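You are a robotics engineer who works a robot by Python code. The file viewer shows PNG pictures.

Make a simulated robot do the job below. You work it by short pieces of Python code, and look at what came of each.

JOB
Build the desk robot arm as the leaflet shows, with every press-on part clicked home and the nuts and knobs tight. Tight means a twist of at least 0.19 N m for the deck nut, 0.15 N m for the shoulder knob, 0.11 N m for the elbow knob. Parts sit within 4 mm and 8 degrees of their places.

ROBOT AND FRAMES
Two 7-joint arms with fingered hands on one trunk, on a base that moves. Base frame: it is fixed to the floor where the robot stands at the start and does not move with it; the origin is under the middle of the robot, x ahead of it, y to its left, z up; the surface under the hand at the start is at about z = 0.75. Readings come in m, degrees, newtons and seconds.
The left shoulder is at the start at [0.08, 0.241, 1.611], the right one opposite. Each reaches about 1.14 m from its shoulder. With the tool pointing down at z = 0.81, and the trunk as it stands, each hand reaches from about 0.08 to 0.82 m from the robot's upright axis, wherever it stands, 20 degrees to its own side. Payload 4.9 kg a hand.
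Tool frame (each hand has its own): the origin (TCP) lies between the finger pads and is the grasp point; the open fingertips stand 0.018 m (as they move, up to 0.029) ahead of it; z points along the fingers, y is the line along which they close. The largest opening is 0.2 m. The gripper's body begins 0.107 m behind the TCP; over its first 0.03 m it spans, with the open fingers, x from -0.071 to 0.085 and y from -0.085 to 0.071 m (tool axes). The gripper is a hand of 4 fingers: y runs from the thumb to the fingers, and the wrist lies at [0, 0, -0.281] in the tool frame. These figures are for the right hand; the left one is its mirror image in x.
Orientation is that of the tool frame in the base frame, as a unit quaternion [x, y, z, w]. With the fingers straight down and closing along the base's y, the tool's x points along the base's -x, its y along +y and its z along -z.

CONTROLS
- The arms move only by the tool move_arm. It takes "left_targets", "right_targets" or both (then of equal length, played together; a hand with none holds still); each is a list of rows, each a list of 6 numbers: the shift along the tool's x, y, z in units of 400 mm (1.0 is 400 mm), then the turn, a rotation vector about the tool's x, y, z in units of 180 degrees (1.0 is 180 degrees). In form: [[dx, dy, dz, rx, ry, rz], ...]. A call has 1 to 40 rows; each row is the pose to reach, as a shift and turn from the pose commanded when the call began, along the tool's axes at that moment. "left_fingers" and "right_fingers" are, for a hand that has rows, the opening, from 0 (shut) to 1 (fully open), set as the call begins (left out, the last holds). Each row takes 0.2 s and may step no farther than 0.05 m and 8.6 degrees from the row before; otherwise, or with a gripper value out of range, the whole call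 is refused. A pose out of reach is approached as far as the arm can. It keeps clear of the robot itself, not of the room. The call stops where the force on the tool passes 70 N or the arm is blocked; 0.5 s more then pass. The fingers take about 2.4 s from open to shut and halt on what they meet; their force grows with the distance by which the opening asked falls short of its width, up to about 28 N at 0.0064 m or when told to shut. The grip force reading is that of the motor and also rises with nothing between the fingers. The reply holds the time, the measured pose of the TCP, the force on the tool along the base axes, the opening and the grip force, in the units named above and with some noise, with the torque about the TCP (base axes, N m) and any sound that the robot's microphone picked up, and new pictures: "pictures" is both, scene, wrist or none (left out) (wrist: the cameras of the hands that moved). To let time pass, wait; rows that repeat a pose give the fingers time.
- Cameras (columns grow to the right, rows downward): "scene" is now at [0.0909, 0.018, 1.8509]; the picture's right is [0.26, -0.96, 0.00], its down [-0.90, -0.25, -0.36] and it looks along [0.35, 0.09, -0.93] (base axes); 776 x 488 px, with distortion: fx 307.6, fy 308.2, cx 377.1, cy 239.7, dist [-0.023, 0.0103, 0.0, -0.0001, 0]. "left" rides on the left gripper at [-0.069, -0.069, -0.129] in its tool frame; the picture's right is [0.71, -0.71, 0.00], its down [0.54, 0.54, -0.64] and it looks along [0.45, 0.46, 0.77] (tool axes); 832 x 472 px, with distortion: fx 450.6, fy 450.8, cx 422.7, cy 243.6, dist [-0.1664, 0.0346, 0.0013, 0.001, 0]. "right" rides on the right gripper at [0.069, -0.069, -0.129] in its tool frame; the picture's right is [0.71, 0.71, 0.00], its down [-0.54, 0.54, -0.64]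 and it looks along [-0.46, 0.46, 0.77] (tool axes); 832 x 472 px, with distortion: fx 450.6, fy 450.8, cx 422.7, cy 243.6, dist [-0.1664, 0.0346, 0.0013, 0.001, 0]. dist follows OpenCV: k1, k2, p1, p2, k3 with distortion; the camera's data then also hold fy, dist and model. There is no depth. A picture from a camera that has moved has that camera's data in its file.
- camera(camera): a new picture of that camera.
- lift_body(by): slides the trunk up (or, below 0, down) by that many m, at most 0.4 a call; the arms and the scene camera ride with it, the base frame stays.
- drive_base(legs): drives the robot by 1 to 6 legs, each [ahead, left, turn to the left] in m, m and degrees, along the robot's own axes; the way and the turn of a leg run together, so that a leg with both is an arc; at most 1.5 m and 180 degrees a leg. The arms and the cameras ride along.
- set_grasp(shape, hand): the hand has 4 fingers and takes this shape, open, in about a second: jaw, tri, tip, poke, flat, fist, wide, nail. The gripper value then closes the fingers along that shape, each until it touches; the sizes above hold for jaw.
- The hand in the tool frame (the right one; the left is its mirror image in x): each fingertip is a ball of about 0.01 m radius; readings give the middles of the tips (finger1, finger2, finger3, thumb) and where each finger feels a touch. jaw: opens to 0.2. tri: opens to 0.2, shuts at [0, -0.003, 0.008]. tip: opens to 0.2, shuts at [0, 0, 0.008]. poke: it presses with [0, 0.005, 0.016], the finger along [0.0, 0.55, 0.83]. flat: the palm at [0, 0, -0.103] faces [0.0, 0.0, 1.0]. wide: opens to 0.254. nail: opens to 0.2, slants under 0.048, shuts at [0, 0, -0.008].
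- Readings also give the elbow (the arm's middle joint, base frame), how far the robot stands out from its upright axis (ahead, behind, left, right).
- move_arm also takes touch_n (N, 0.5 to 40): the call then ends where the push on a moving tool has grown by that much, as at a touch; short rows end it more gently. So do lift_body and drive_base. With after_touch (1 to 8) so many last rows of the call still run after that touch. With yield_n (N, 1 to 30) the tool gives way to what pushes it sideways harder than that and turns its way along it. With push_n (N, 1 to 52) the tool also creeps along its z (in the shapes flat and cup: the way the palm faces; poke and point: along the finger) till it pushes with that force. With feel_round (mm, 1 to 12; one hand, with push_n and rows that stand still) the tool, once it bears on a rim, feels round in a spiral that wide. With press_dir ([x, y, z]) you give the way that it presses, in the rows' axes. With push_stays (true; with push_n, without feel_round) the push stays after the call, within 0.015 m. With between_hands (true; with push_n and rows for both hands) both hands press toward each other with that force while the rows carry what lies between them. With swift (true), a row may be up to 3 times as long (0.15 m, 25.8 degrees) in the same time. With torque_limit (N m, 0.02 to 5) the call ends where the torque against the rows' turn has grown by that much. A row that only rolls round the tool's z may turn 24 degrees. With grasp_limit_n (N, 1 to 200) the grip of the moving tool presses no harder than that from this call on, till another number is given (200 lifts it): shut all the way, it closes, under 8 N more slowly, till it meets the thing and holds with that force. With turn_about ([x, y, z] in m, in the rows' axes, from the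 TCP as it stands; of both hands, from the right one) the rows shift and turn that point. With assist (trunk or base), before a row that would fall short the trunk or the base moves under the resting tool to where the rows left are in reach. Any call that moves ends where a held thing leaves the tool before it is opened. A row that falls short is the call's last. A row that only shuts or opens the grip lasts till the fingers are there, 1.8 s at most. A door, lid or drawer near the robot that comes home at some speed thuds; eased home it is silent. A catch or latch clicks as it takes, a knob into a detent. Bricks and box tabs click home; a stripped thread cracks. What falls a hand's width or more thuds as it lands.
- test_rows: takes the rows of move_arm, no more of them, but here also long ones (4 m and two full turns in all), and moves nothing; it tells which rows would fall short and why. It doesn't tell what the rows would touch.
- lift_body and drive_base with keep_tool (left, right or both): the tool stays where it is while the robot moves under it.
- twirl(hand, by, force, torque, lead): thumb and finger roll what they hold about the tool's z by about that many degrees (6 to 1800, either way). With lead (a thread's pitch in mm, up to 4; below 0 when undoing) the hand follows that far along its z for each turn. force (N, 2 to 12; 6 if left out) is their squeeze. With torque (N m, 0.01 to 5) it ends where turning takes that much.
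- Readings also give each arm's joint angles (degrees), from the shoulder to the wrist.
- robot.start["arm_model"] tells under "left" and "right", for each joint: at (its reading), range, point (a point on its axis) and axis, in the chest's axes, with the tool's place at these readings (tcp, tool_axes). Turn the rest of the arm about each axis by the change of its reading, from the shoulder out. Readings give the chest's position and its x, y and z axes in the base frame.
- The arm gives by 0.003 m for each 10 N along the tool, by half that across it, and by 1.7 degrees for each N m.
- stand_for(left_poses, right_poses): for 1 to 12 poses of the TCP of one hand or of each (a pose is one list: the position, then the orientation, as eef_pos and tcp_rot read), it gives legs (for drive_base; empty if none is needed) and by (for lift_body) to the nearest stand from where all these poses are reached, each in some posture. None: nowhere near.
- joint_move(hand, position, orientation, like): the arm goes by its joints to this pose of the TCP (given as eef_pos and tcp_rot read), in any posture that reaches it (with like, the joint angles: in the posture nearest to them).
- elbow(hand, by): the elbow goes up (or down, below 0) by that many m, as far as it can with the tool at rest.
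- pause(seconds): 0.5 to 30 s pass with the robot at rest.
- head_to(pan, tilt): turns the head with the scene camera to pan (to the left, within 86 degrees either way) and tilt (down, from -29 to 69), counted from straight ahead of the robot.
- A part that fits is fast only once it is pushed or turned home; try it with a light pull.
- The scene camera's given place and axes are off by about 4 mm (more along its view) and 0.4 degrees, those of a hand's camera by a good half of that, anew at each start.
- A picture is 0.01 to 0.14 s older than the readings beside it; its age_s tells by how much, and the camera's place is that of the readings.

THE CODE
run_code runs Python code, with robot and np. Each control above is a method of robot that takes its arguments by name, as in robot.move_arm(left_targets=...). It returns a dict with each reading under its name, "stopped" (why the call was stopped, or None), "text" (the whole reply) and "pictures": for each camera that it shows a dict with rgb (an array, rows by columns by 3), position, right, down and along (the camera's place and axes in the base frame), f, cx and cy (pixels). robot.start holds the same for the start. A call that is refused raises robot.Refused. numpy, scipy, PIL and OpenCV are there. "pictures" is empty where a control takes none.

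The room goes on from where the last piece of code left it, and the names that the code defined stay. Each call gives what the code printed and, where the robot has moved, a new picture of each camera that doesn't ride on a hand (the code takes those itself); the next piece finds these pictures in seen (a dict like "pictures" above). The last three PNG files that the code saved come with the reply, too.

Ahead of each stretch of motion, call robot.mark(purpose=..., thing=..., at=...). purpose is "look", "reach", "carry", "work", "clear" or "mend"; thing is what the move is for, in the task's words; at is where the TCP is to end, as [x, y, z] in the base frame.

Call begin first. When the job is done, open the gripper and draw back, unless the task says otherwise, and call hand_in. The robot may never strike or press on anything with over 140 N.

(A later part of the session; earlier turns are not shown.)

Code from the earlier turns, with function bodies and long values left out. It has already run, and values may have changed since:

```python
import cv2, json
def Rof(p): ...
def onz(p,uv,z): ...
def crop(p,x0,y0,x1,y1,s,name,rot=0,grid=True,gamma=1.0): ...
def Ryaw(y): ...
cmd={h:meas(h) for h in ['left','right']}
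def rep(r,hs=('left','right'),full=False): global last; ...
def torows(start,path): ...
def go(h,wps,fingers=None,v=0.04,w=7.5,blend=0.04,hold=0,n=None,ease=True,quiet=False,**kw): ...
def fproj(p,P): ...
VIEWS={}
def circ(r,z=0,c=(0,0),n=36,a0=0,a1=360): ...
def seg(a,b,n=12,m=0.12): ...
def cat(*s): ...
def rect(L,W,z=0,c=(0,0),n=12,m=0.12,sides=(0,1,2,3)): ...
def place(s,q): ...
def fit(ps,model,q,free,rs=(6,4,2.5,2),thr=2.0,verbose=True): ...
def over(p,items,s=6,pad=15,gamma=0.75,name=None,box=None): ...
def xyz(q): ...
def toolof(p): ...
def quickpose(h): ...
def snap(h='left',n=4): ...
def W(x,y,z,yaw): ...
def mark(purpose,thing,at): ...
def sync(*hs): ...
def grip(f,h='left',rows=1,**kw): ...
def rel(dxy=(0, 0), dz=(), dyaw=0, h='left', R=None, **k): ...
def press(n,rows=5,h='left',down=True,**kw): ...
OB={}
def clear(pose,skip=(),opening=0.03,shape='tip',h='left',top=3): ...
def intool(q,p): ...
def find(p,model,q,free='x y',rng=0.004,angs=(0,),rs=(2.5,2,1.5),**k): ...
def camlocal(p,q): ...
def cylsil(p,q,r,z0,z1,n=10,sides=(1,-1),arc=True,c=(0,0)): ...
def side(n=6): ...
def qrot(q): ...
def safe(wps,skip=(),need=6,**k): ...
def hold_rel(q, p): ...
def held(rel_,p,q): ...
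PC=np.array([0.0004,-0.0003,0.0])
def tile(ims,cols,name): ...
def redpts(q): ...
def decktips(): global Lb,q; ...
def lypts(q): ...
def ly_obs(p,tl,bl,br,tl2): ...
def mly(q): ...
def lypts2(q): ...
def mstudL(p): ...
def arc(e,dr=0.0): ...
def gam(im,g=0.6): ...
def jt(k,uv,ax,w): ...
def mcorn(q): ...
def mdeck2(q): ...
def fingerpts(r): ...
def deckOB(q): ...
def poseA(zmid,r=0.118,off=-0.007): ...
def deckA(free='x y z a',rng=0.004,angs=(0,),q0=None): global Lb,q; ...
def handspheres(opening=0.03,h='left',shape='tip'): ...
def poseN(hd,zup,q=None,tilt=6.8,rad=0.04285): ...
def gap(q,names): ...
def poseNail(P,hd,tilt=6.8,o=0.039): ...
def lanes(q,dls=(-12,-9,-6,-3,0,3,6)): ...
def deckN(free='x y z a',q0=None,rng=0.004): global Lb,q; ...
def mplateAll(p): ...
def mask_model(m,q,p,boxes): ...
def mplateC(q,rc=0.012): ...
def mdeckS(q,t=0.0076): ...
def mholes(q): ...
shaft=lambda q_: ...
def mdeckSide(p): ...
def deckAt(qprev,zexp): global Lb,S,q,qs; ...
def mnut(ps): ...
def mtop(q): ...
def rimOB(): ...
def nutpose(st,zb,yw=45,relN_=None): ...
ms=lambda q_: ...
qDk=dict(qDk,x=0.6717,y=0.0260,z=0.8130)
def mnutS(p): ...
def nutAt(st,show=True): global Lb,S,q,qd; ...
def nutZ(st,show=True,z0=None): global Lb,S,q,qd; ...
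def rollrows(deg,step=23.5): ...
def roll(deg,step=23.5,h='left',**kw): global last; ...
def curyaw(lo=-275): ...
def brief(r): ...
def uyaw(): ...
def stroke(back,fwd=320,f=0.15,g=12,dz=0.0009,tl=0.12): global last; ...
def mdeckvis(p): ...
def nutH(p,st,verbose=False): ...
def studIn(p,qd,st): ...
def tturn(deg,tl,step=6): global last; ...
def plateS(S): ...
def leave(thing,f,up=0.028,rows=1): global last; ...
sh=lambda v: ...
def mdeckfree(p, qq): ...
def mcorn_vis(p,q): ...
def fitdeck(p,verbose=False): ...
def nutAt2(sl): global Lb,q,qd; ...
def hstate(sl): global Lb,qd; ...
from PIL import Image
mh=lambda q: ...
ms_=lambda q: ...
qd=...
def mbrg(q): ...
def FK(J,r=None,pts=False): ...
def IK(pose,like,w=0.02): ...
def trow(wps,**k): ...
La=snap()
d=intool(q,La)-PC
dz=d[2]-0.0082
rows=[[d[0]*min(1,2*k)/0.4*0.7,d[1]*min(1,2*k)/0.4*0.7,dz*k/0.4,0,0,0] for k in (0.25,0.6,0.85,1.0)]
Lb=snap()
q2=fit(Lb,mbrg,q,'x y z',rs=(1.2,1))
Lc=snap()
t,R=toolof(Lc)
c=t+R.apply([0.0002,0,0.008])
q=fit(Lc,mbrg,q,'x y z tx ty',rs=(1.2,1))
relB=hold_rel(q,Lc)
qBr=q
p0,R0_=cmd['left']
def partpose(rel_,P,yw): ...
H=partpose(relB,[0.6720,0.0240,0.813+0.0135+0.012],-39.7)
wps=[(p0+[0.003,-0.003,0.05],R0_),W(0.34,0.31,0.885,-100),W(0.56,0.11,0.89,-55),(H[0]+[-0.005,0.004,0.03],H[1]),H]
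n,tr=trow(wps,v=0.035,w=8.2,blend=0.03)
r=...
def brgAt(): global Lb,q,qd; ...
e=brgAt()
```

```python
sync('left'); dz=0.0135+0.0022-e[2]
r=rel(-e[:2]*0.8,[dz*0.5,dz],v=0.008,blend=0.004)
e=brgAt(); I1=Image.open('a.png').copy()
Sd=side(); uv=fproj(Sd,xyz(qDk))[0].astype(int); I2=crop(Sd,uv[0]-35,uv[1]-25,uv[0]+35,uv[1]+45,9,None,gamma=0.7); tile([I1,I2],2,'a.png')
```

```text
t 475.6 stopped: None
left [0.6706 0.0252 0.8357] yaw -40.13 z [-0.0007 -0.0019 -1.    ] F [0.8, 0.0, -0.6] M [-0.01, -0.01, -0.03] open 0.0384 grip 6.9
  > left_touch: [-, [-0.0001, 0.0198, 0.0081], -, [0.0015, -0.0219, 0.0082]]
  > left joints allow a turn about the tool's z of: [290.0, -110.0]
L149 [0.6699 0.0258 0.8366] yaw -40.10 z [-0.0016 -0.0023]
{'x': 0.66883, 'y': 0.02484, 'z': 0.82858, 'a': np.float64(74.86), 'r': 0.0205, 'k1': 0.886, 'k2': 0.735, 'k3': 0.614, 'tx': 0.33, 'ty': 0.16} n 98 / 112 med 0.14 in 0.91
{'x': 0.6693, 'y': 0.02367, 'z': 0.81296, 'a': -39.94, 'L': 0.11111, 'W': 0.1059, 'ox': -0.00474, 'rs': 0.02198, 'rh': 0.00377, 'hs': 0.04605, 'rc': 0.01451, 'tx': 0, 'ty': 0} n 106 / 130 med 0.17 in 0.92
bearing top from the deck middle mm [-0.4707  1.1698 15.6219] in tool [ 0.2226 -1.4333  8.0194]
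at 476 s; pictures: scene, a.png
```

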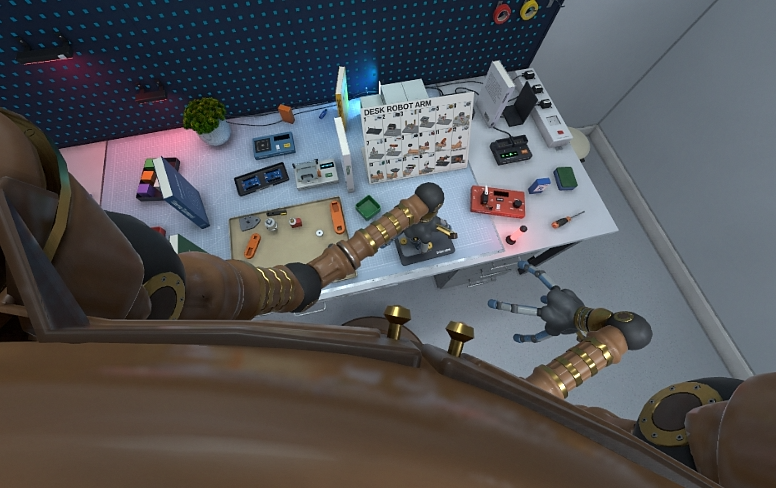

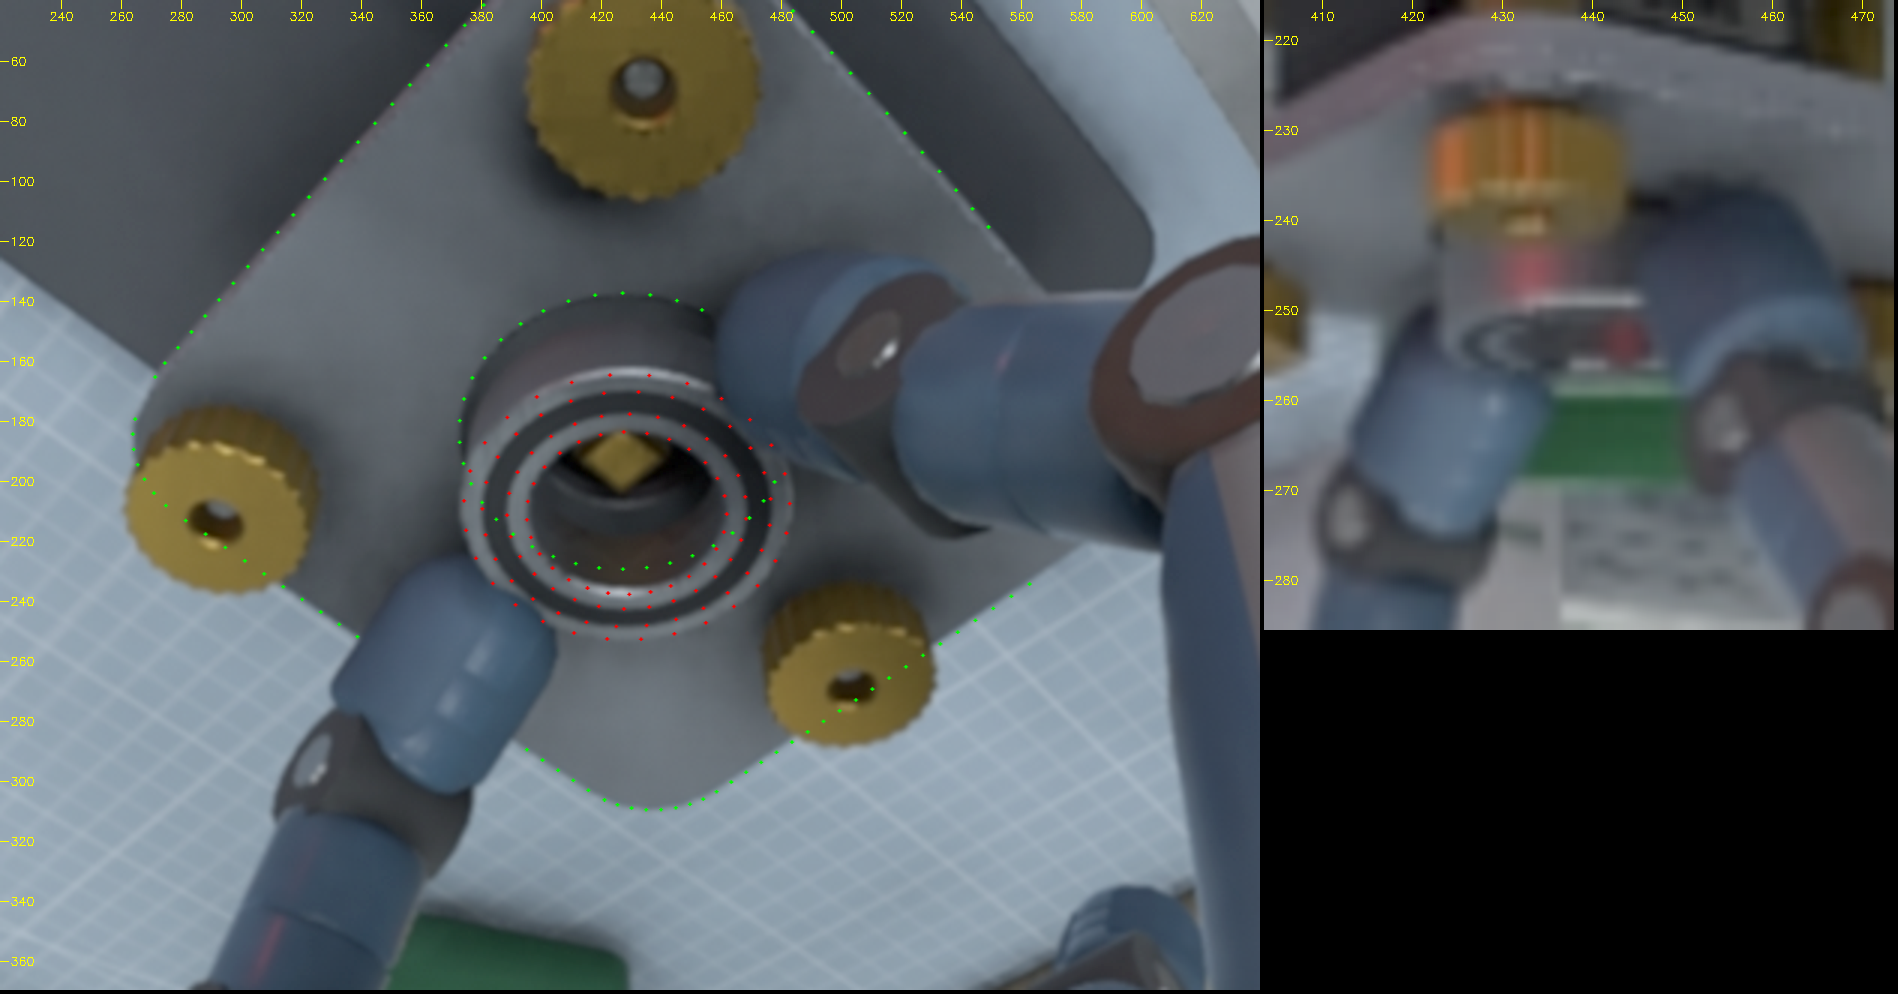

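```python
p0,R0_=cmd['left']
path=[(p0+[0.0003,-0.0008,z],R0_) for z in (-0.0007,-0.002,-0.0035,-0.005,-0.0065,-0.008)]
r=robot.move_arm(left_targets=torows(cmd['left'],path),touch_n=3); rep(r,['left']); sync('left')
e=brgAt()
```

```text
t 477.2 stopped: stopped in row 5 (left hand): the force on the tool changed by as much as was asked; the commanded pose now lies on the row's line, as far along as the tool got
left [0.6706 0.0246 0.8327] yaw -40.13 z [ 0.  0. -1.] F [0.3, 0.1, 2.7] M [0.02, -0.04, 0.0] open 0.0372 grip 5.6
  > left_touch: [-, [0.0, 0.0203, 0.0093], -, [0.0007, -0.0222, 0.0094]]
  > left joints allow a turn about the tool's z of: [290.0, -110.0]
  > stopped in row 5 (left hand): the force on the tool changed by as much as was asked; the commanded pose now lies on the row's line, as far along as the tool got
L150 [0.6736 0.024  0.8335] yaw -40.16 z [-0.0002 -0.0052]
{'x': 0.67234, 'y': 0.02311, 'z': 0.82228, 'a': np.float64(74.81), 'r': 0.0205, 'k1': 0.886, 'k2': 0.735, 'k3': 0.614, 'tx': -0.23, 'ty': 0.05} n 85 / 112 med 0.14 in 0.93
{'x': 0.67243, 'y': 0.02323, 'z': 0.81187, 'a': -40.11, 'L': 0.11111, 'W': 0.1059, 'ox': -0.00474, 'rs': 0.02198, 'rh': 0.00377, 'hs': 0.04605, 'rc': 0.01451, 'tx': 0, 'ty': 0} n 108 / 127 med 0.23 in 0.89
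bearing top from the deck middle mm [-0.0882 -0.1259 10.4159] in tool [ 0.4032 -1.4809 11.2167]
at 477 s; pictures: scene, a.png
```

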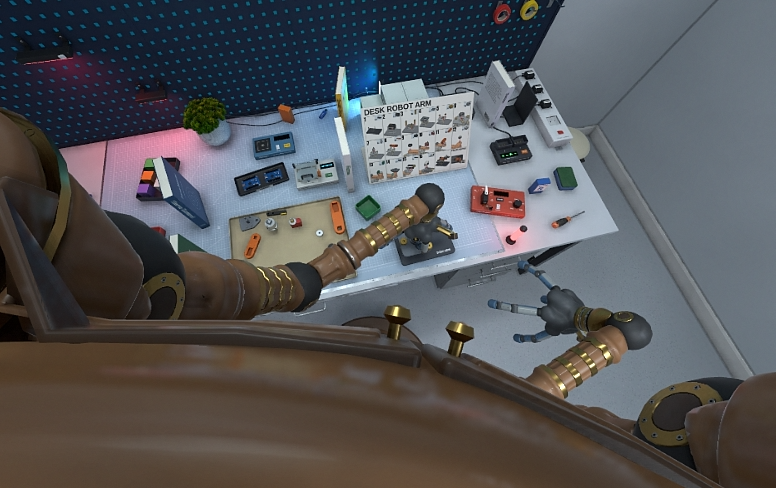

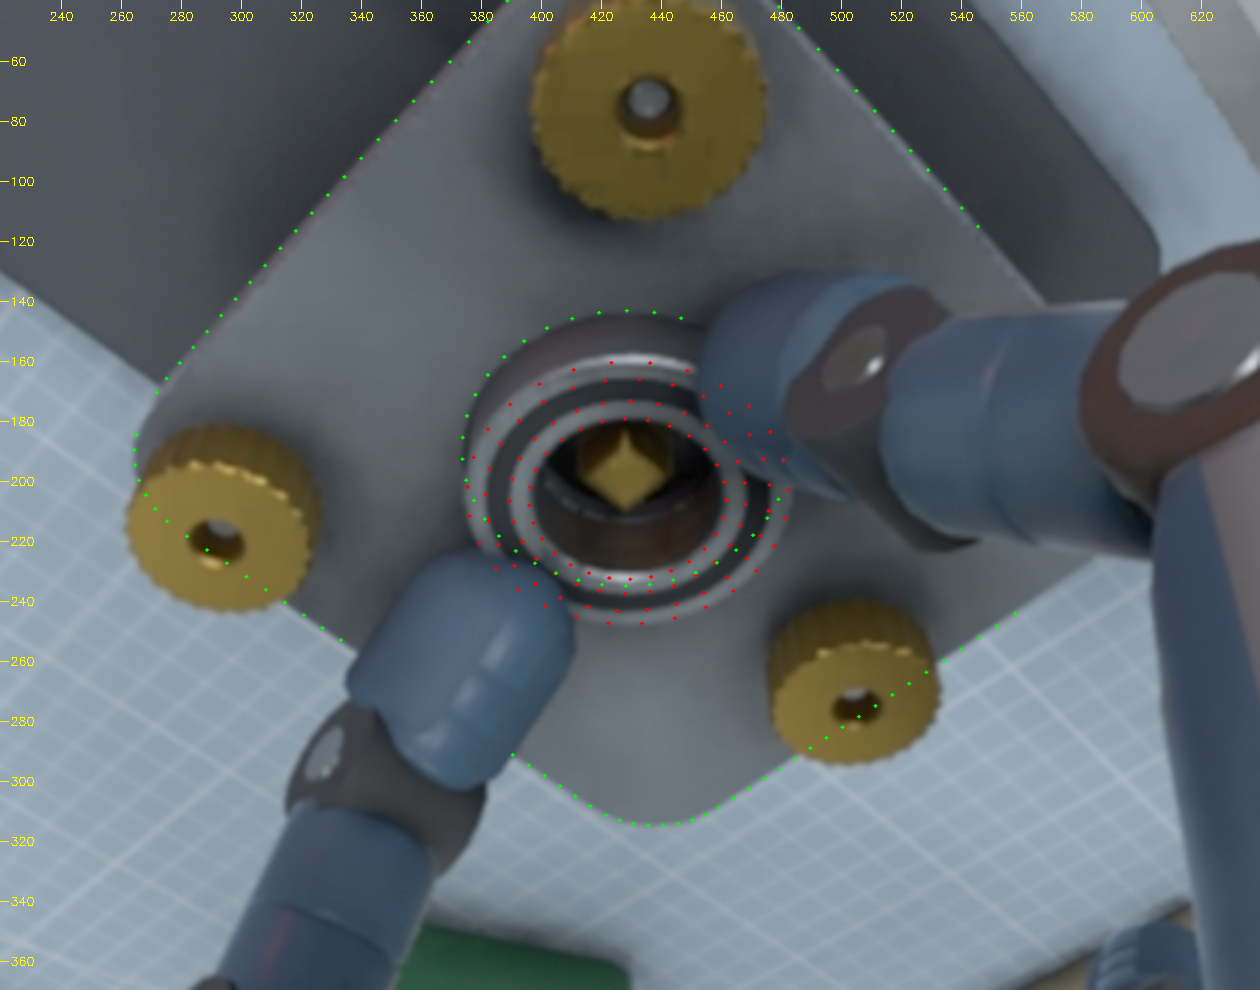

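```python
t=quickpose('left')[0]; mark('work','bearing',t+[0,0,0.009])
r=robot.move_arm(left_targets=[[0,0,-0.001/0.4,0,0,0]],left_fingers=0.235,grasp_limit_n=200); last=r
r=robot.move_arm(left_targets=[[0,-0.0006/0.4,-0.007/0.4,0,0,0],[0,-0.0012/0.4,-0.013/0.4,0,0,0]]); last=r
r=grip(0.085); last=r
e=brgAt()
```

```text
t 481.0 stopped: None
left [0.6709 0.0234 0.8462] yaw -40.13 z [-0.0007 -0.0019 -1.    ] F [-0.5, -0.7, 0.2] M [-0.02, -0.01, 0.02] open 0.016 grip 0.1
  > left_mean force: [-0.03, 0.0, -0.07]
  > right_mean force: [-0.05, 0.06, 0.1]
  > left joints allow a turn about the tool's z of: [290.0, -110.0]
L151 [0.6707 0.0236 0.8463] yaw -40.17 z [-0.0006 -0.0038]
{'x': 0.67059, 'y': 0.01941, 'z': 0.83962, 'a': np.float64(74.8), 'r': 0.0205, 'k1': 0.886, 'k2': 0.735, 'k3': 0.614, 'tx': -0.53, 'ty': -0.25} n 13 / 112 med 0.16 in 0.85
{'x': 0.67022, 'y': 0.02381, 'z': 0.81227, 'a': -40.09, 'L': 0.11111, 'W': 0.1059, 'ox': -0.00474, 'rs': 0.02198, 'rh': 0.00377, 'hs': 0.04605, 'rc': 0.01451, 'tx': 0, 'ty': 0} n 109 / 122 med 0.16 in 0.93
bearing top from the deck middle mm [ 0.3761 -4.4002 27.3519] in tool [-2.6378 -3.2632  6.7321]
at 481 s; pictures: scene, a.png
```

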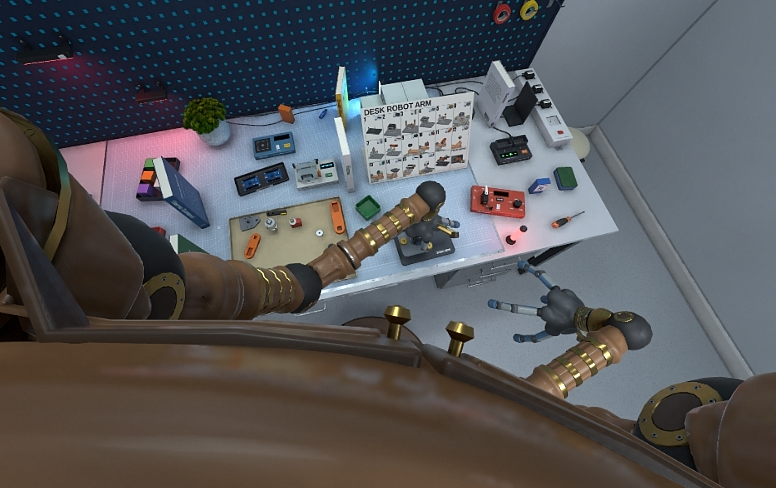

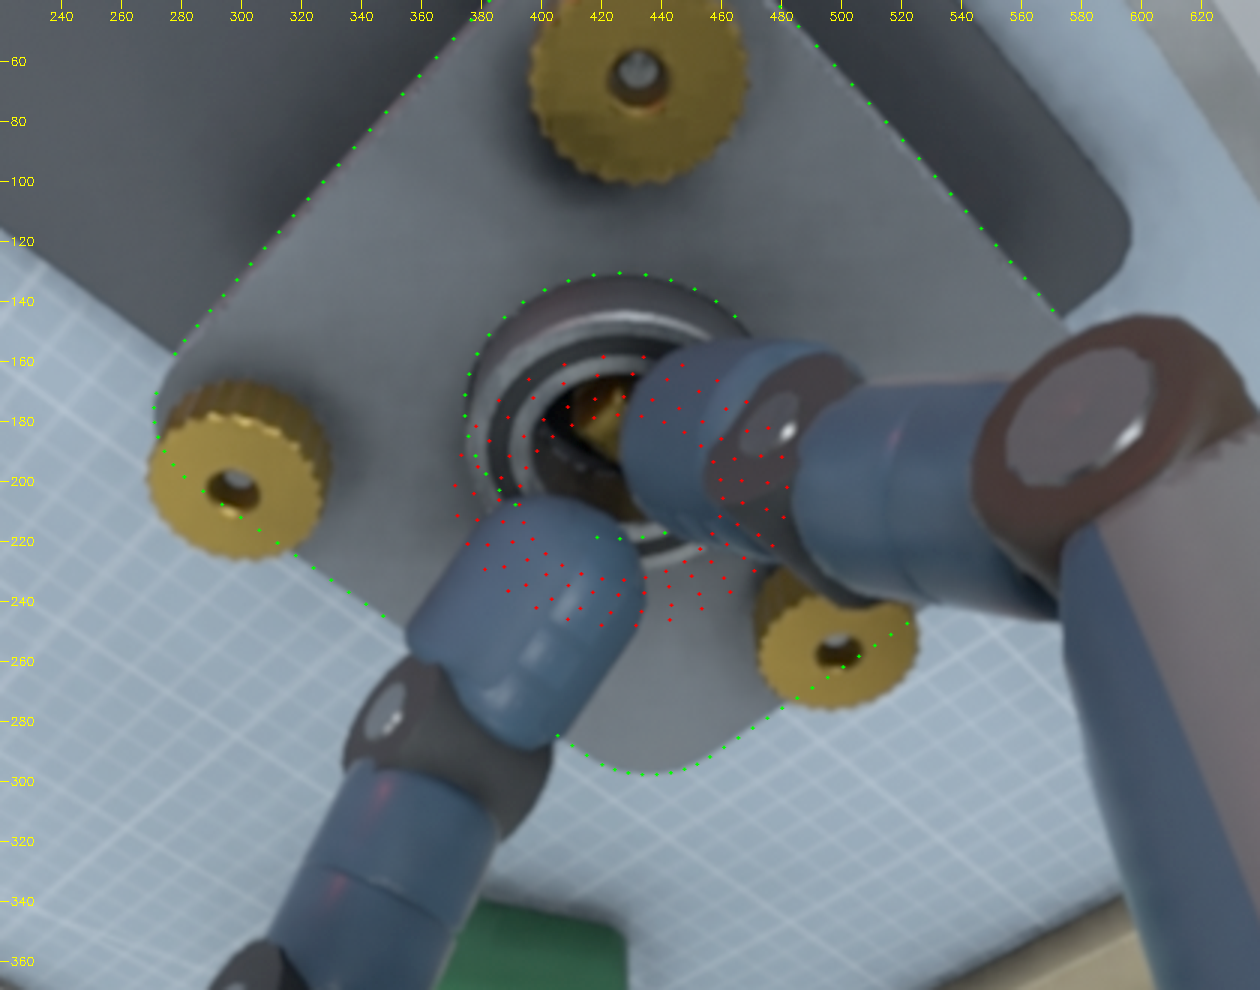

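```python
def unhid(p,model,qq,margin=0.001):
    P,T=model(qq); t,R=toolof(p); r=p['r']
    Sp=handspheres(r['left_opening'],'left',r['left_shape'] if r['left_shape'] in('tip','nail') else 'jaw'); C=t+R.apply(Sp[:,:3]); Pw=place((P,T),qq)[0]
    d=Pw-p['position']; L=np.linalg.norm(d,axis=1); d/=L[:,None]; c=C-p['position']; s=d@c.T
    dist=np.sqrt(np.maximum((c**2).sum(1)[None]-s**2,0)); hid=((dist<Sp[None,:,3]+margin)&(s>0.02)&(s<L[:,None])&(np.linalg.norm(c,axis=1)>0.035)[None]).any(1)
    ok=~hid; return lambda q_:tuple(x[ok] for x in model(q_))
def brgH(p):
    qd=fitdeck(p); q0=dict(qBr,x=qd['x'],y=qd['y'],z=qd['z']+0.0102,tx=0,ty=0,a=0); m=unhid(p,mbrg,q0,0.002)
    q=fit(p,m,q0,'x y z',rs=(1.5,1.2,1),verbose=False); print('bearing top from deck middle',(xyz(q)-xyz(qd))*1000); return q,qd,m
brgH(Lb)
r=robot.move_arm(left_targets=[[0,0,z/0.4,0,0,0] for z in (0.002,0.004,0.006)],touch_n=3); rep(r,['left'])
r=press(22,rows=6)
Lc=snap(); q,qd,m=brgH(Lc); over(Lc,[(m,q)],s=3,box=(220,40,640,370),name='a.png')
```

```text
bearing top from deck middle [-0.0791 -0.127  10.1852]
t 482.3 stopped: stopped in row 3 (left hand): the force on the tool changed by as much as was asked; the commanded pose now lies on the row's line, as far along as the tool got
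left [0.6707 0.0228 0.8443] yaw -40.13 z [ 0.  0. -1.] F [-0.7, 1.0, 1.2] M [0.0, -0.01, -0.02] open 0.0174 grip 0.0
  > left joints allow a turn about the tool's z of: [290.0, -110.0]
  > stopped in row 3 (left hand): the force on the tool changed by as much as was asked; the commanded pose now lies on the row's line, as far along as the tool got
t 484.0 stopped: None
left [0.6725 0.0239 0.8419] yaw -39.62 z [-0.0014 -0.0038 -1.    ] F [-2.2, 0.6, 20.2] M [-0.1, 0.13, 0.04] open 0.0157 grip 0.0
  > left_mean force: [-2.04, -0.33, 18.66]
  > left_touch: [-, [-0.0005, 0.0126, 0.018], -, [0.0009, -0.017, 0.0181]]
  > right_mean force: [-0.05, -0.13, 0.09]
  > left joints allow a turn about the tool's z of: [290.0, -110.0]
moved mm [ 1.5662 -0.1948 -2.0195]
L152 [0.6729 0.0234 0.842 ] yaw -39.59 z [ 0.0005 -0.0057]
bearing top from deck middle [-0.0034  0.0045  9.9235]
at 484 s; pictures: scene, a.png
```

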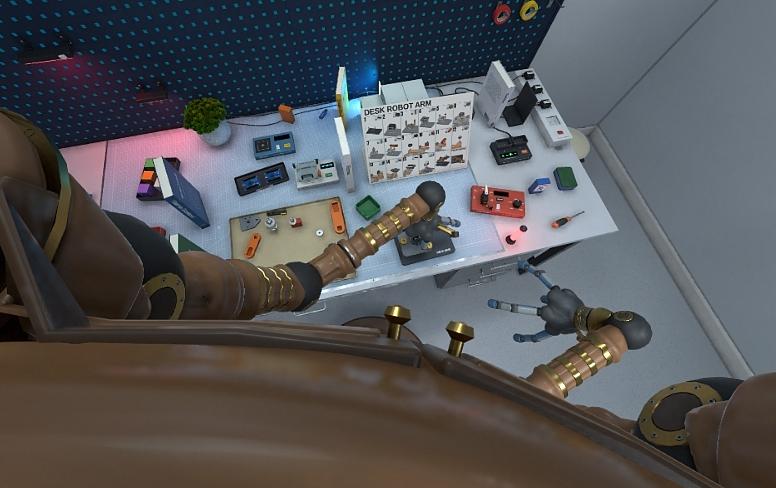

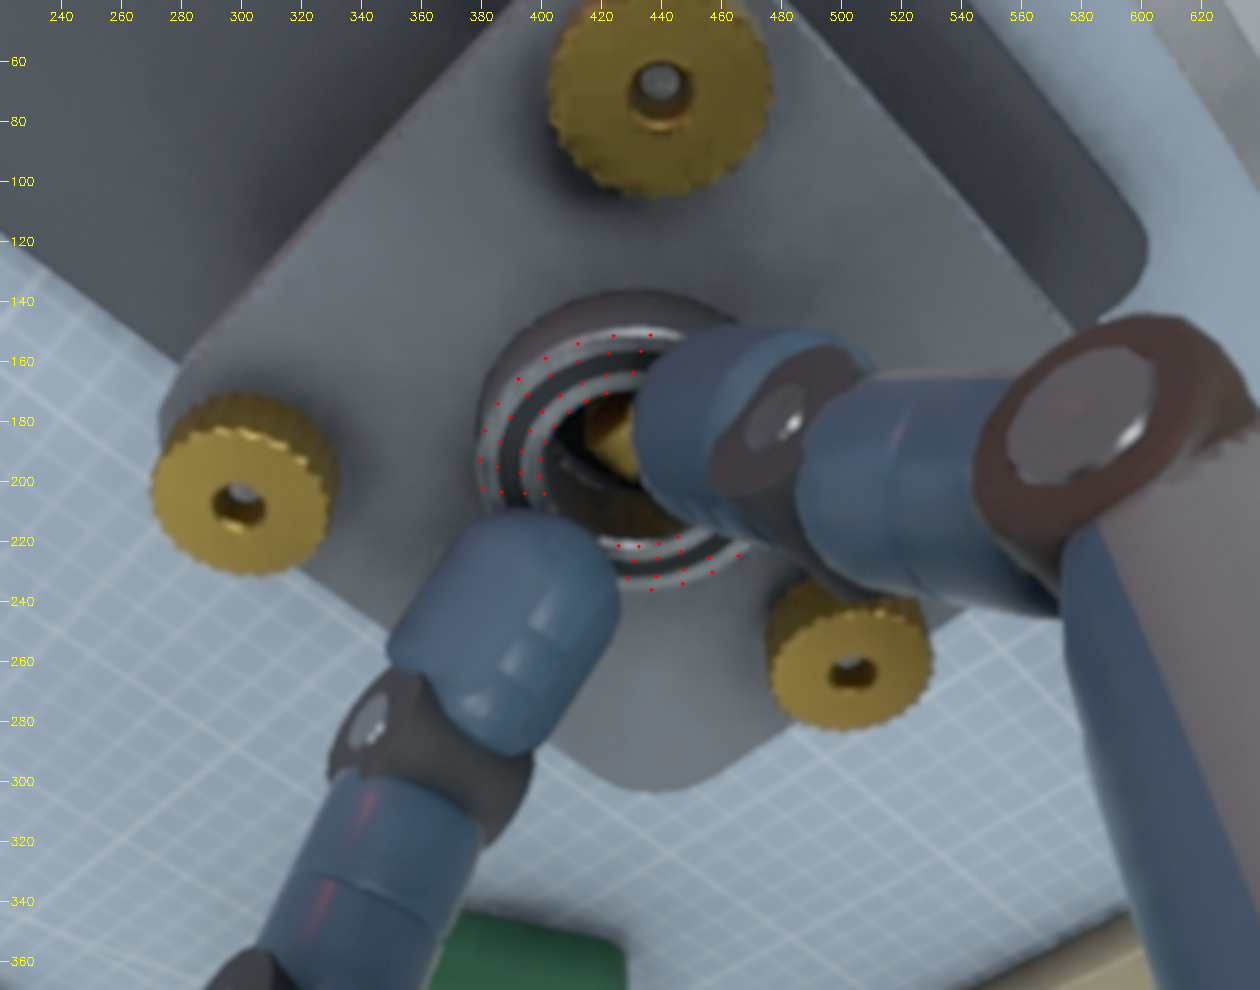

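```python
OB['brg']=np.array([[0.6718,0.0240,0.0205,0.823]])
def viewsof(P,rad=45,maxn=8,s=4,names=None,hidden=True):
    out=[]
    for nm,p in VIEWS.items():
        if names and nm not in names: continue
        c=(np.array(P)-p['position'])@Rof(p)
        if c[2]<0.05 or abs(c[0]/c[2])>0.9 or abs(c[1]/c[2])>0.5: continue
        uv=fproj(p,P)[0]
        if not(60<uv[0]<770 and 30<uv[1]<420): continue
        out.append((c[2],nm,uv))
    out.sort(key=lambda x:x[0]); return out
vs=viewsof([0.420,0.500,0.80]); print([(round(d,2),n,uv.round().tolist()) for d,n,uv in vs])
ims=[]
for d,n,uv in vs[:12]:
    k=int(0.05*450/d); x0,y0=int(uv[0])-k,int(uv[1])-k; I=crop(VIEWS[n],x0,y0,x0+2*k,y0+2*k,max(1,int(230/k)),None,gamma=0.8).resize((460,460)); a=np.array(I); cv2.putText(a,n,(200,450),0,0.8,(255,0,0),2); ims.append(Image.fromarray(a))
tile(ims,4,'a.png')
Sd=side(); uv=fproj(Sd,[0.42,0.5,0.79])[0].astype(int); crop(Sd,uv[0]-40,uv[1]-30,uv[0]+40,uv[1]+30,12,'b.png',gamma=0.7)
```

```text
[(np.float64(0.14), 'L56', [715.0, 203.0]), (np.float64(0.15), 'L58', [735.0, 283.0]), (np.float64(0.16), 'L60', [650.0, 154.0]), (np.float64(0.16), 'L59', [678.0, 192.0]), (np.float64(0.17), 'L32', [618.0, 244.0]), (np.float64(0.17), 'L31', [618.0, 244.0]), (np.float64(0.17), 'L57', [685.0, 185.0]), (np.float64(0.18), 'L47', [768.0, 374.0]), (np.float64(0.2), 'L30', [587.0, 178.0]), (np.float64(0.21), 'L50', [766.0, 238.0]), (np.float64(0.22), 'L64', [761.0, 225.0]), (np.float64(0.23), 'L46', [703.0, 267.0]), (np.float64(0.24), 'L53', [762.0, 252.0]), (np.float64(0.24), 'L36', [203.0, 390.0]), (np.float64(0.24), 'L35', [204.0, 390.0]), (np.float64(0.25), 'L40', [721.0, 211.0]), (np.float64(0.27), 'L34', [221.0, 331.0]), (np.float64(0.36), 'L2', [523.0, 57.0]), (np.float64(0.36), 'L1', [523.0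, 58.0]), (np.float64(0.37), 'L0', [555.0, 75.0]), (np.float64(0.98), 'R23', [571.0, 294.0]), (np.float64(0.98), 'R13', [572.0, 294.0]), (np.float64(0.98), 'R3', [573.0, 294.0]), (np.float64(0.98), 'R28', [571.0, 294.0]), (np.float64(0.98), 'R17', [572.0, 294.0]), (np.float64(0.98), 'R19', [571.0, 294.0]), (np.float64(0.98), 'R21', [571.0, 294.0])]
at 484 s; pictures: a.png, b.png
```

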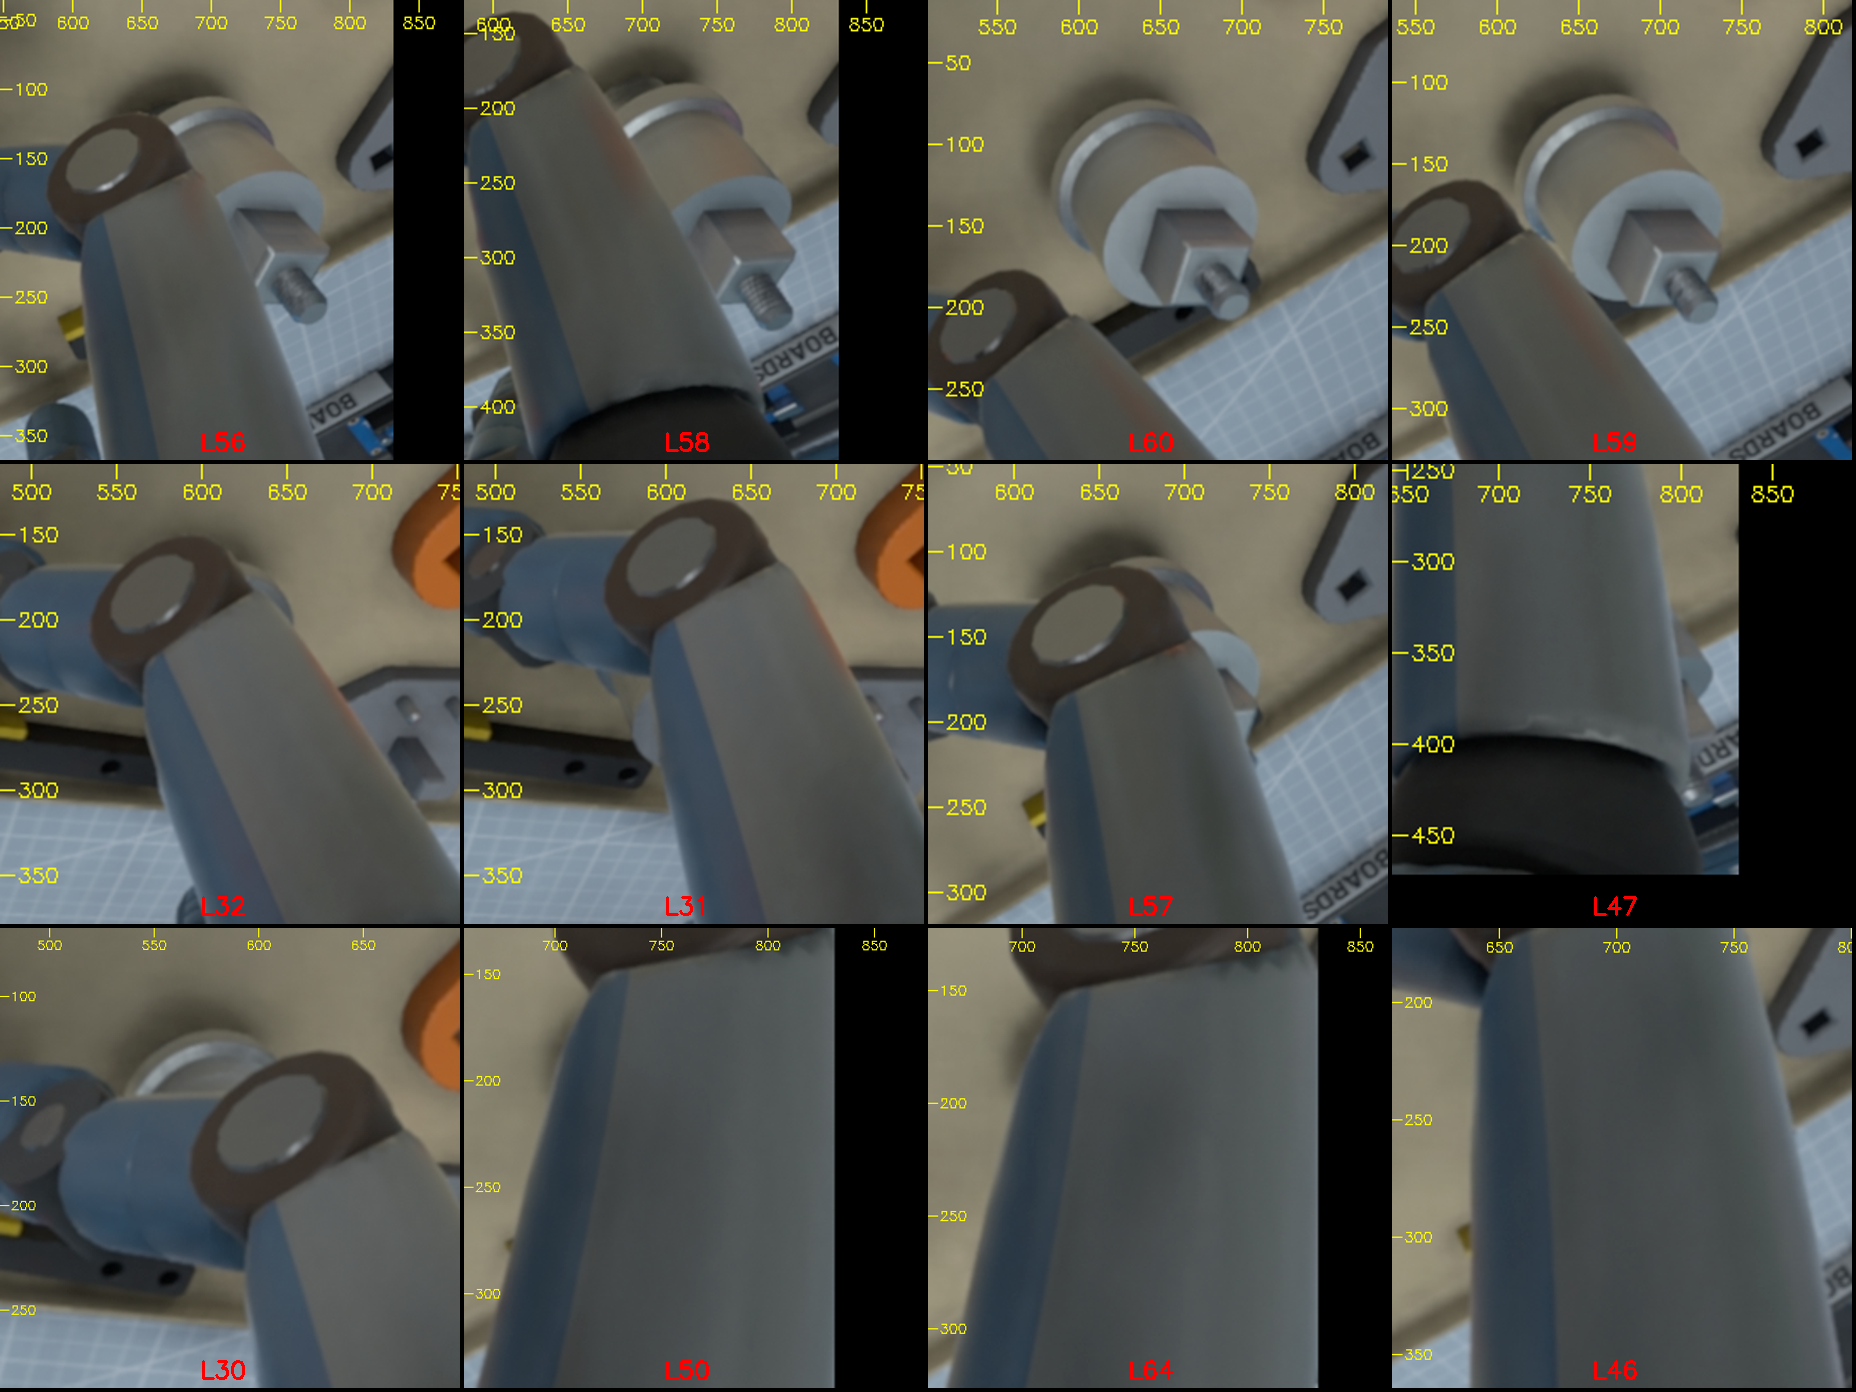

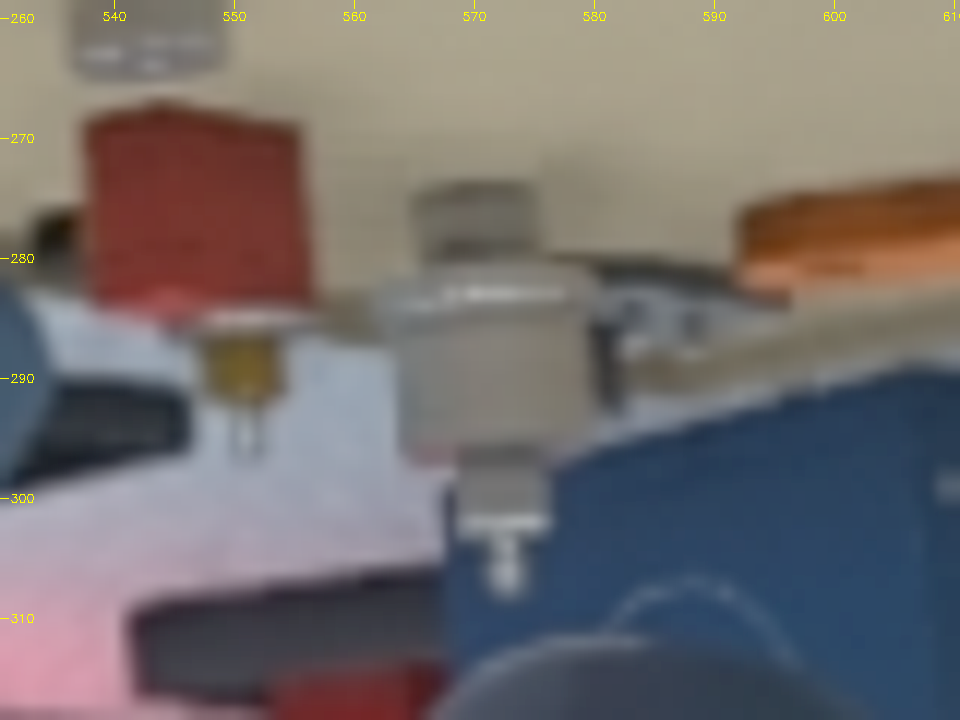

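```python
def boxvis(p,q,s,z0,z1,c=(0,0),L=None,n=6,top=True,st=None):
    # visible edges of an upright box (L x s), seen from p
    L=L or s; C=camlocal(p,q)-[c[0],c[1],0]; cs=[(-L/2,-s/2),(L/2,-s/2),(L/2,s/2),(-L/2,s/2)]; vis=[C[1]<-s/2,C[0]>L/2,C[1]>s/2,C[0]<-L/2]
    return vis
def mtur_for(p,q0,flange=True):
    vis=boxvis(p,q0,q0['s'],0,0); C=camlocal(p,q0); az=np.degrees(np.arctan2(C[1],C[0]))
    def m(q):
        s=q['s']; cs=[(-s/2,-s/2),(s/2,-s/2),(s/2,s/2),(-s/2,s/2)]
        out=[circ(q['r'],0,n=22,a0=az-125,a1=az+130),rect(s,s,0,n=5,m=0.15,sides=[i for i in range(4) if vis[i]]),rect(s-q['ch'],s-q['ch'],q['hs'],n=5,m=0.15,sides=[i for i in range(4) if vis[i]]),circ(q['rs'],q['hs']+q['ht'],n=10)]
        for i in range(4):
            if vis[i]!=vis[i-1]: out.append(seg((*cs[i],0.001),(*cs[i],q['hs']-0.002),5))
        out.append(cylsil(p,q,q['r'],-0.003,-q['hb']+0.003,n=6,arc=False))
        if flange: out.append(circ(q['rf'],-q['hb'],n=12,a0=az-75,a1=az+80))
        return cat(*out)
    return m
p=VIEWS['L60']; z=0.800
A=onz(p,(647,139),z); B=onz(p,(688,139.5),z); Cc=onz(p,(636,174),z); print(A,B,Cc,np.linalg.norm(A-B),np.linalg.norm(A-Cc),np.degrees(np.arctan2(*(B-A)[1::-1])),np.degrees(np.arctan2(*(Cc-A)[1::-1])))
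c=(B+Cc)/2
qT=dict(x=c[0],y=c[1],z=z,a=np.degrees(np.arctan2(*(B-A)[1::-1])),r=0.017,s=0.0156,ch=0.001,hs=0.0155,ht=0.013,rs=0.0036,hb=0.024,rf=0.02)
ims=[]
for nm in ('L60','L59'):
    p=VIEWS[nm]; m=mtur_for(p,qT); q=find(p,m,qT,'x y a',rng=0.003,rs=(4,3)); q=fit(p,m,q,'x y a r s hs ht hb rf rs',rs=(4,3,2,1.5)); ims.append(over(p,[(m,q)],s=5,pad=12))
tile(ims,2,'a.png')
```

```text
[0.4143 0.4964 0.8   ] [0.4119 0.5125 0.8   ] [0.4291 0.4979 0.8   ] 0.016286815089778278 0.014903402729923639 98.20040515166933 6.032909984792385
{'x': 0.42097, 'y': 0.50483, 'z': 0.8, 'a': 100.37, 'r': 0.017, 's': 0.0156, 'ch': 0.001, 'hs': 0.0155, 'ht': 0.013, 'rs': 0.0036, 'hb': 0.024, 'rf': 0.02} n 66 / 86 med 1.27 in 0.36
{'x': 0.42117, 'y': 0.50596, 'z': 0.8, 'a': 98.78, 'r': 0.01846, 's': 0.01635, 'ch': 0.001, 'hs': 0.01589, 'ht': 0.01099, 'rs': 0.00304, 'hb': 0.02579, 'rf': 0.01835} n 84 / 86 med 0.10 in 0.96
{'x': 0.41986, 'y': 0.50622, 'z': 0.8, 'a': 95.16, 'r': 0.017, 's': 0.0156, 'ch': 0.001, 'hs': 0.0155, 'ht': 0.013, 'rs': 0.0036, 'hb': 0.024, 'rf': 0.02} n 65 / 86 med 1.42 in 0.38
{'x': 0.42112, 'y': 0.50708, 'z': 0.8, 'a': 98.84, 'r': 0.0184, 's': 0.01632, 'ch': 0.001, 'hs': 0.01573, 'ht': 0.01105, 'rs': 0.00301, 'hb': 0.02591, 'rf': 0.02157} n 85 / 86 med 0.11 in 0.94
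at 484 s; pictures: a.png
```

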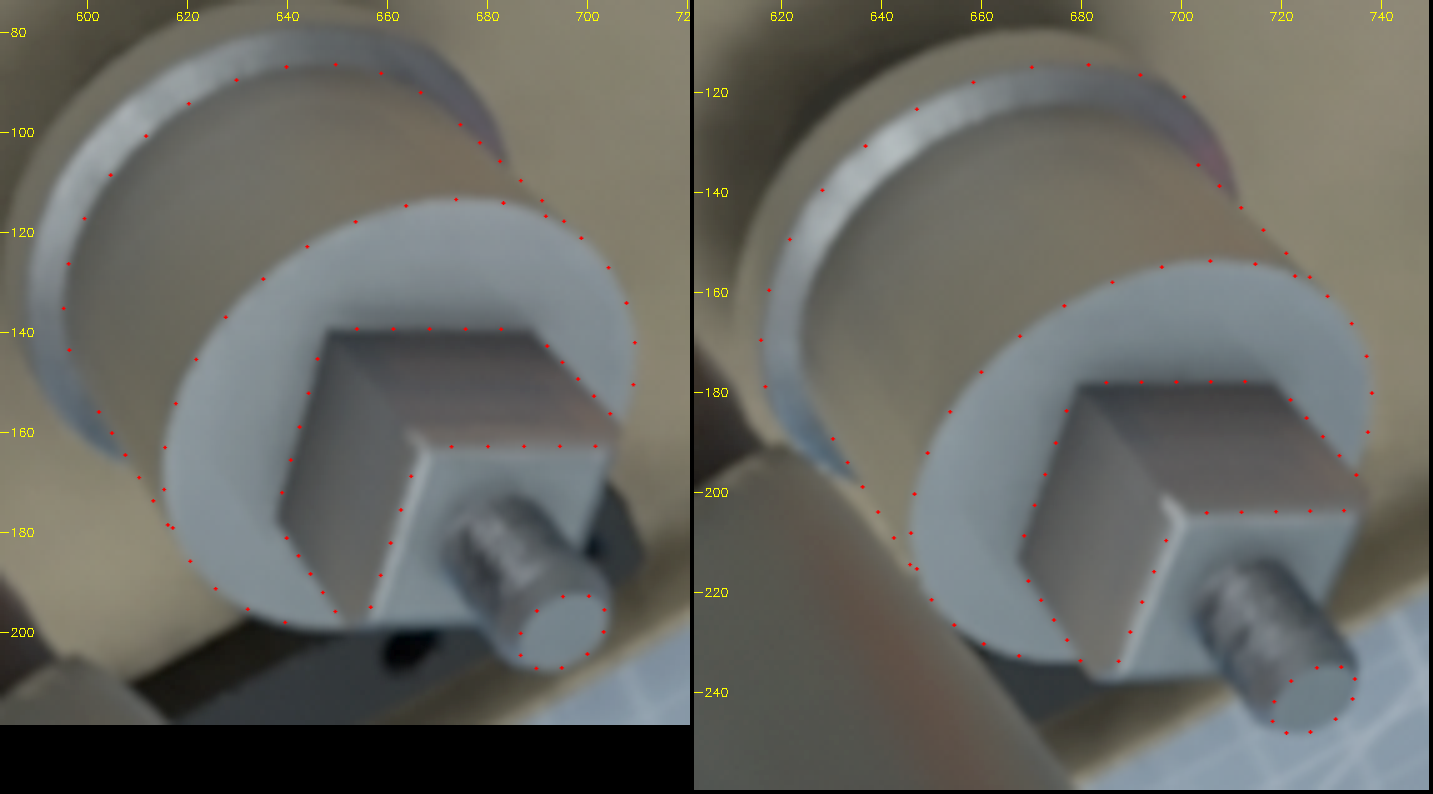

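```python
qT=dict(q,x=0.4208,y=0.5045,z=0.802,r=0.0181,s=0.016,hs=0.0155,ht=0.0108,rs=0.003,hb=0.0255,rf=0.0212,a=8.8)
OB['turret']=np.array([[qT['x'],qT['y'],0.0212,0.777],[qT['x'],qT['y'],0.0182,0.802],[qT['x'],qT['y'],0.011,0.818],[qT['x'],qT['y'],0.004,0.829]])
for yw in range(-90,10,10): print(yw,clear(W(qT['x'],qT['y'],0.802,yw),('turret',),0.054,'jaw',top=3))
print(OB['palm'],OB['red'])
```

```text
-90 [(23, 'fore'), (26, 'fing2'), (29, 'red')]
-80 [(19, 'red'), (24, 'fing2'), (26, 'fore')]
-70 [(11, 'red'), (22, 'fing2'), (30, 'fore')]
-60 [(5, 'red'), (21, 'fing2'), (31, 'fore')]
-50 [(3, 'red'), (21, 'fing2'), (27, 'fore')]
-40 [(7, 'red'), (21, 'fing2'), (24, 'fore')]
-30 [(15, 'red'), (21, 'fing2'), (21, 'fore')]
-20 [(20, 'fore'), (22, 'fing2'), (24, 'red')]
-10 [(21, 'fore'), (24, 'fing2'), (32, 'red')]
0 [(23, 'fore'), (26, 'fing2'), (29, 'red')]
[[0.3794 0.5939 0.012  0.782 ]] [[0.4856 0.4283 0.0125 0.79  ]
 [0.4814 0.4318 0.0125 0.79  ]
 [0.4771 0.4353 0.0125 0.79  ]
 [0.4728 0.4387 0.0125 0.79  ]
 [0.4685 0.4422 0.0125 0.79  ]
 [0.4685 0.4422 0.007  0.812 ]]
at 484 s; pictures: none, as the robot has not moved
```

```python
t=quickpose('left')[0]; mark('clear','bearing',t+[-0.02,0.02,0.04])
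r=go('left',[(t+[0,0,0.028],Ryaw(-39.7)),(t+[-0.025,0.03,0.055],Ryaw(-35))],v=0.025,blend=0.015); sync('left')
r=robot.set_grasp(shape='jaw',hand='left'); last=r
mark('reach','turret',[qT['x'],qT['y'],0.802])
wps=[W(0.52,0.24,0.915,-25),W(qT['x']+0.01,qT['y']-0.03,0.905,-10),W(qT['x'],qT['y'],0.862,-10)]
safe(wps,(),opening=0.2,shape='jaw',blend=0.04); print(trow(wps))
r=go('left',wps,fingers=0.27,v=0.035,blend=0.04,n=17)
La=snap(); m=mtur_for(La,qT); q=find(La,m,qT,'x y a',rng=0.005,rs=(3,2)); m=unhid(La,mtur_for(La,q),q); q=fit(La,m,q,'x y z a',rs=(2,1.5)); print(intool(q,La)*1000)
over(La,[(m,q)],s=2,box=(0,0,832,472),name='a.png')
```

```text
t 485.7 stopped: None
left [0.6456 0.0534 0.8897] yaw -35.38 z [ 0.0037  0.0051 -1.    ] F [0.3, -0.3, 0.7] M [-0.02, -0.02, -0.01] open 0.0166 grip 0.1
  > left joints allow a turn about the tool's z of: [240.0, -100.0]
clearance [(46, 'studB'), (56, 'brg'), (59, 'deck'), (63, 'studF')]
(16, 'every row is in reach')
t 491.0 stopped: None
left [0.4201 0.5041 0.8628] yaw -9.98 z [-0.004   0.0003 -1.    ] F [1.2, 1.0, 1.6] M [0.03, -0.02, -0.02] open 0.0542 grip 0.1
  > left joints allow a turn about the tool's z of: [190.0, -140.0]
L153 [0.4199 0.5062 0.8641] yaw -9.93 z [-0.0034  0.0024]
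{'x': 0.41739, 'y': 0.50501, 'z': 0.802, 'a': 4.5, 'r': 0.0181, 's': 0.016, 'ch': 0.001, 'hs': 0.0155, 'ht': 0.0108, 'rs': 0.003, 'hb': 0.0255, 'rf': 0.0212} n 77 / 86 med 0.46 in 0.65
{'x': 0.41712, 'y': 0.50538, 'z': 0.80095, 'a': -4.61, 'r': 0.0181, 's': 0.016, 'ch': 0.001, 'hs': 0.0155, 'ht': 0.0108, 'rs': 0.003, 'hb': 0.0255, 'rf': 0.0212} n 68 / 84 med 0.38 in 0.72
[ 2.3763 -1.412  63.1407]
at 491 s; pictures: scene, a.png
```

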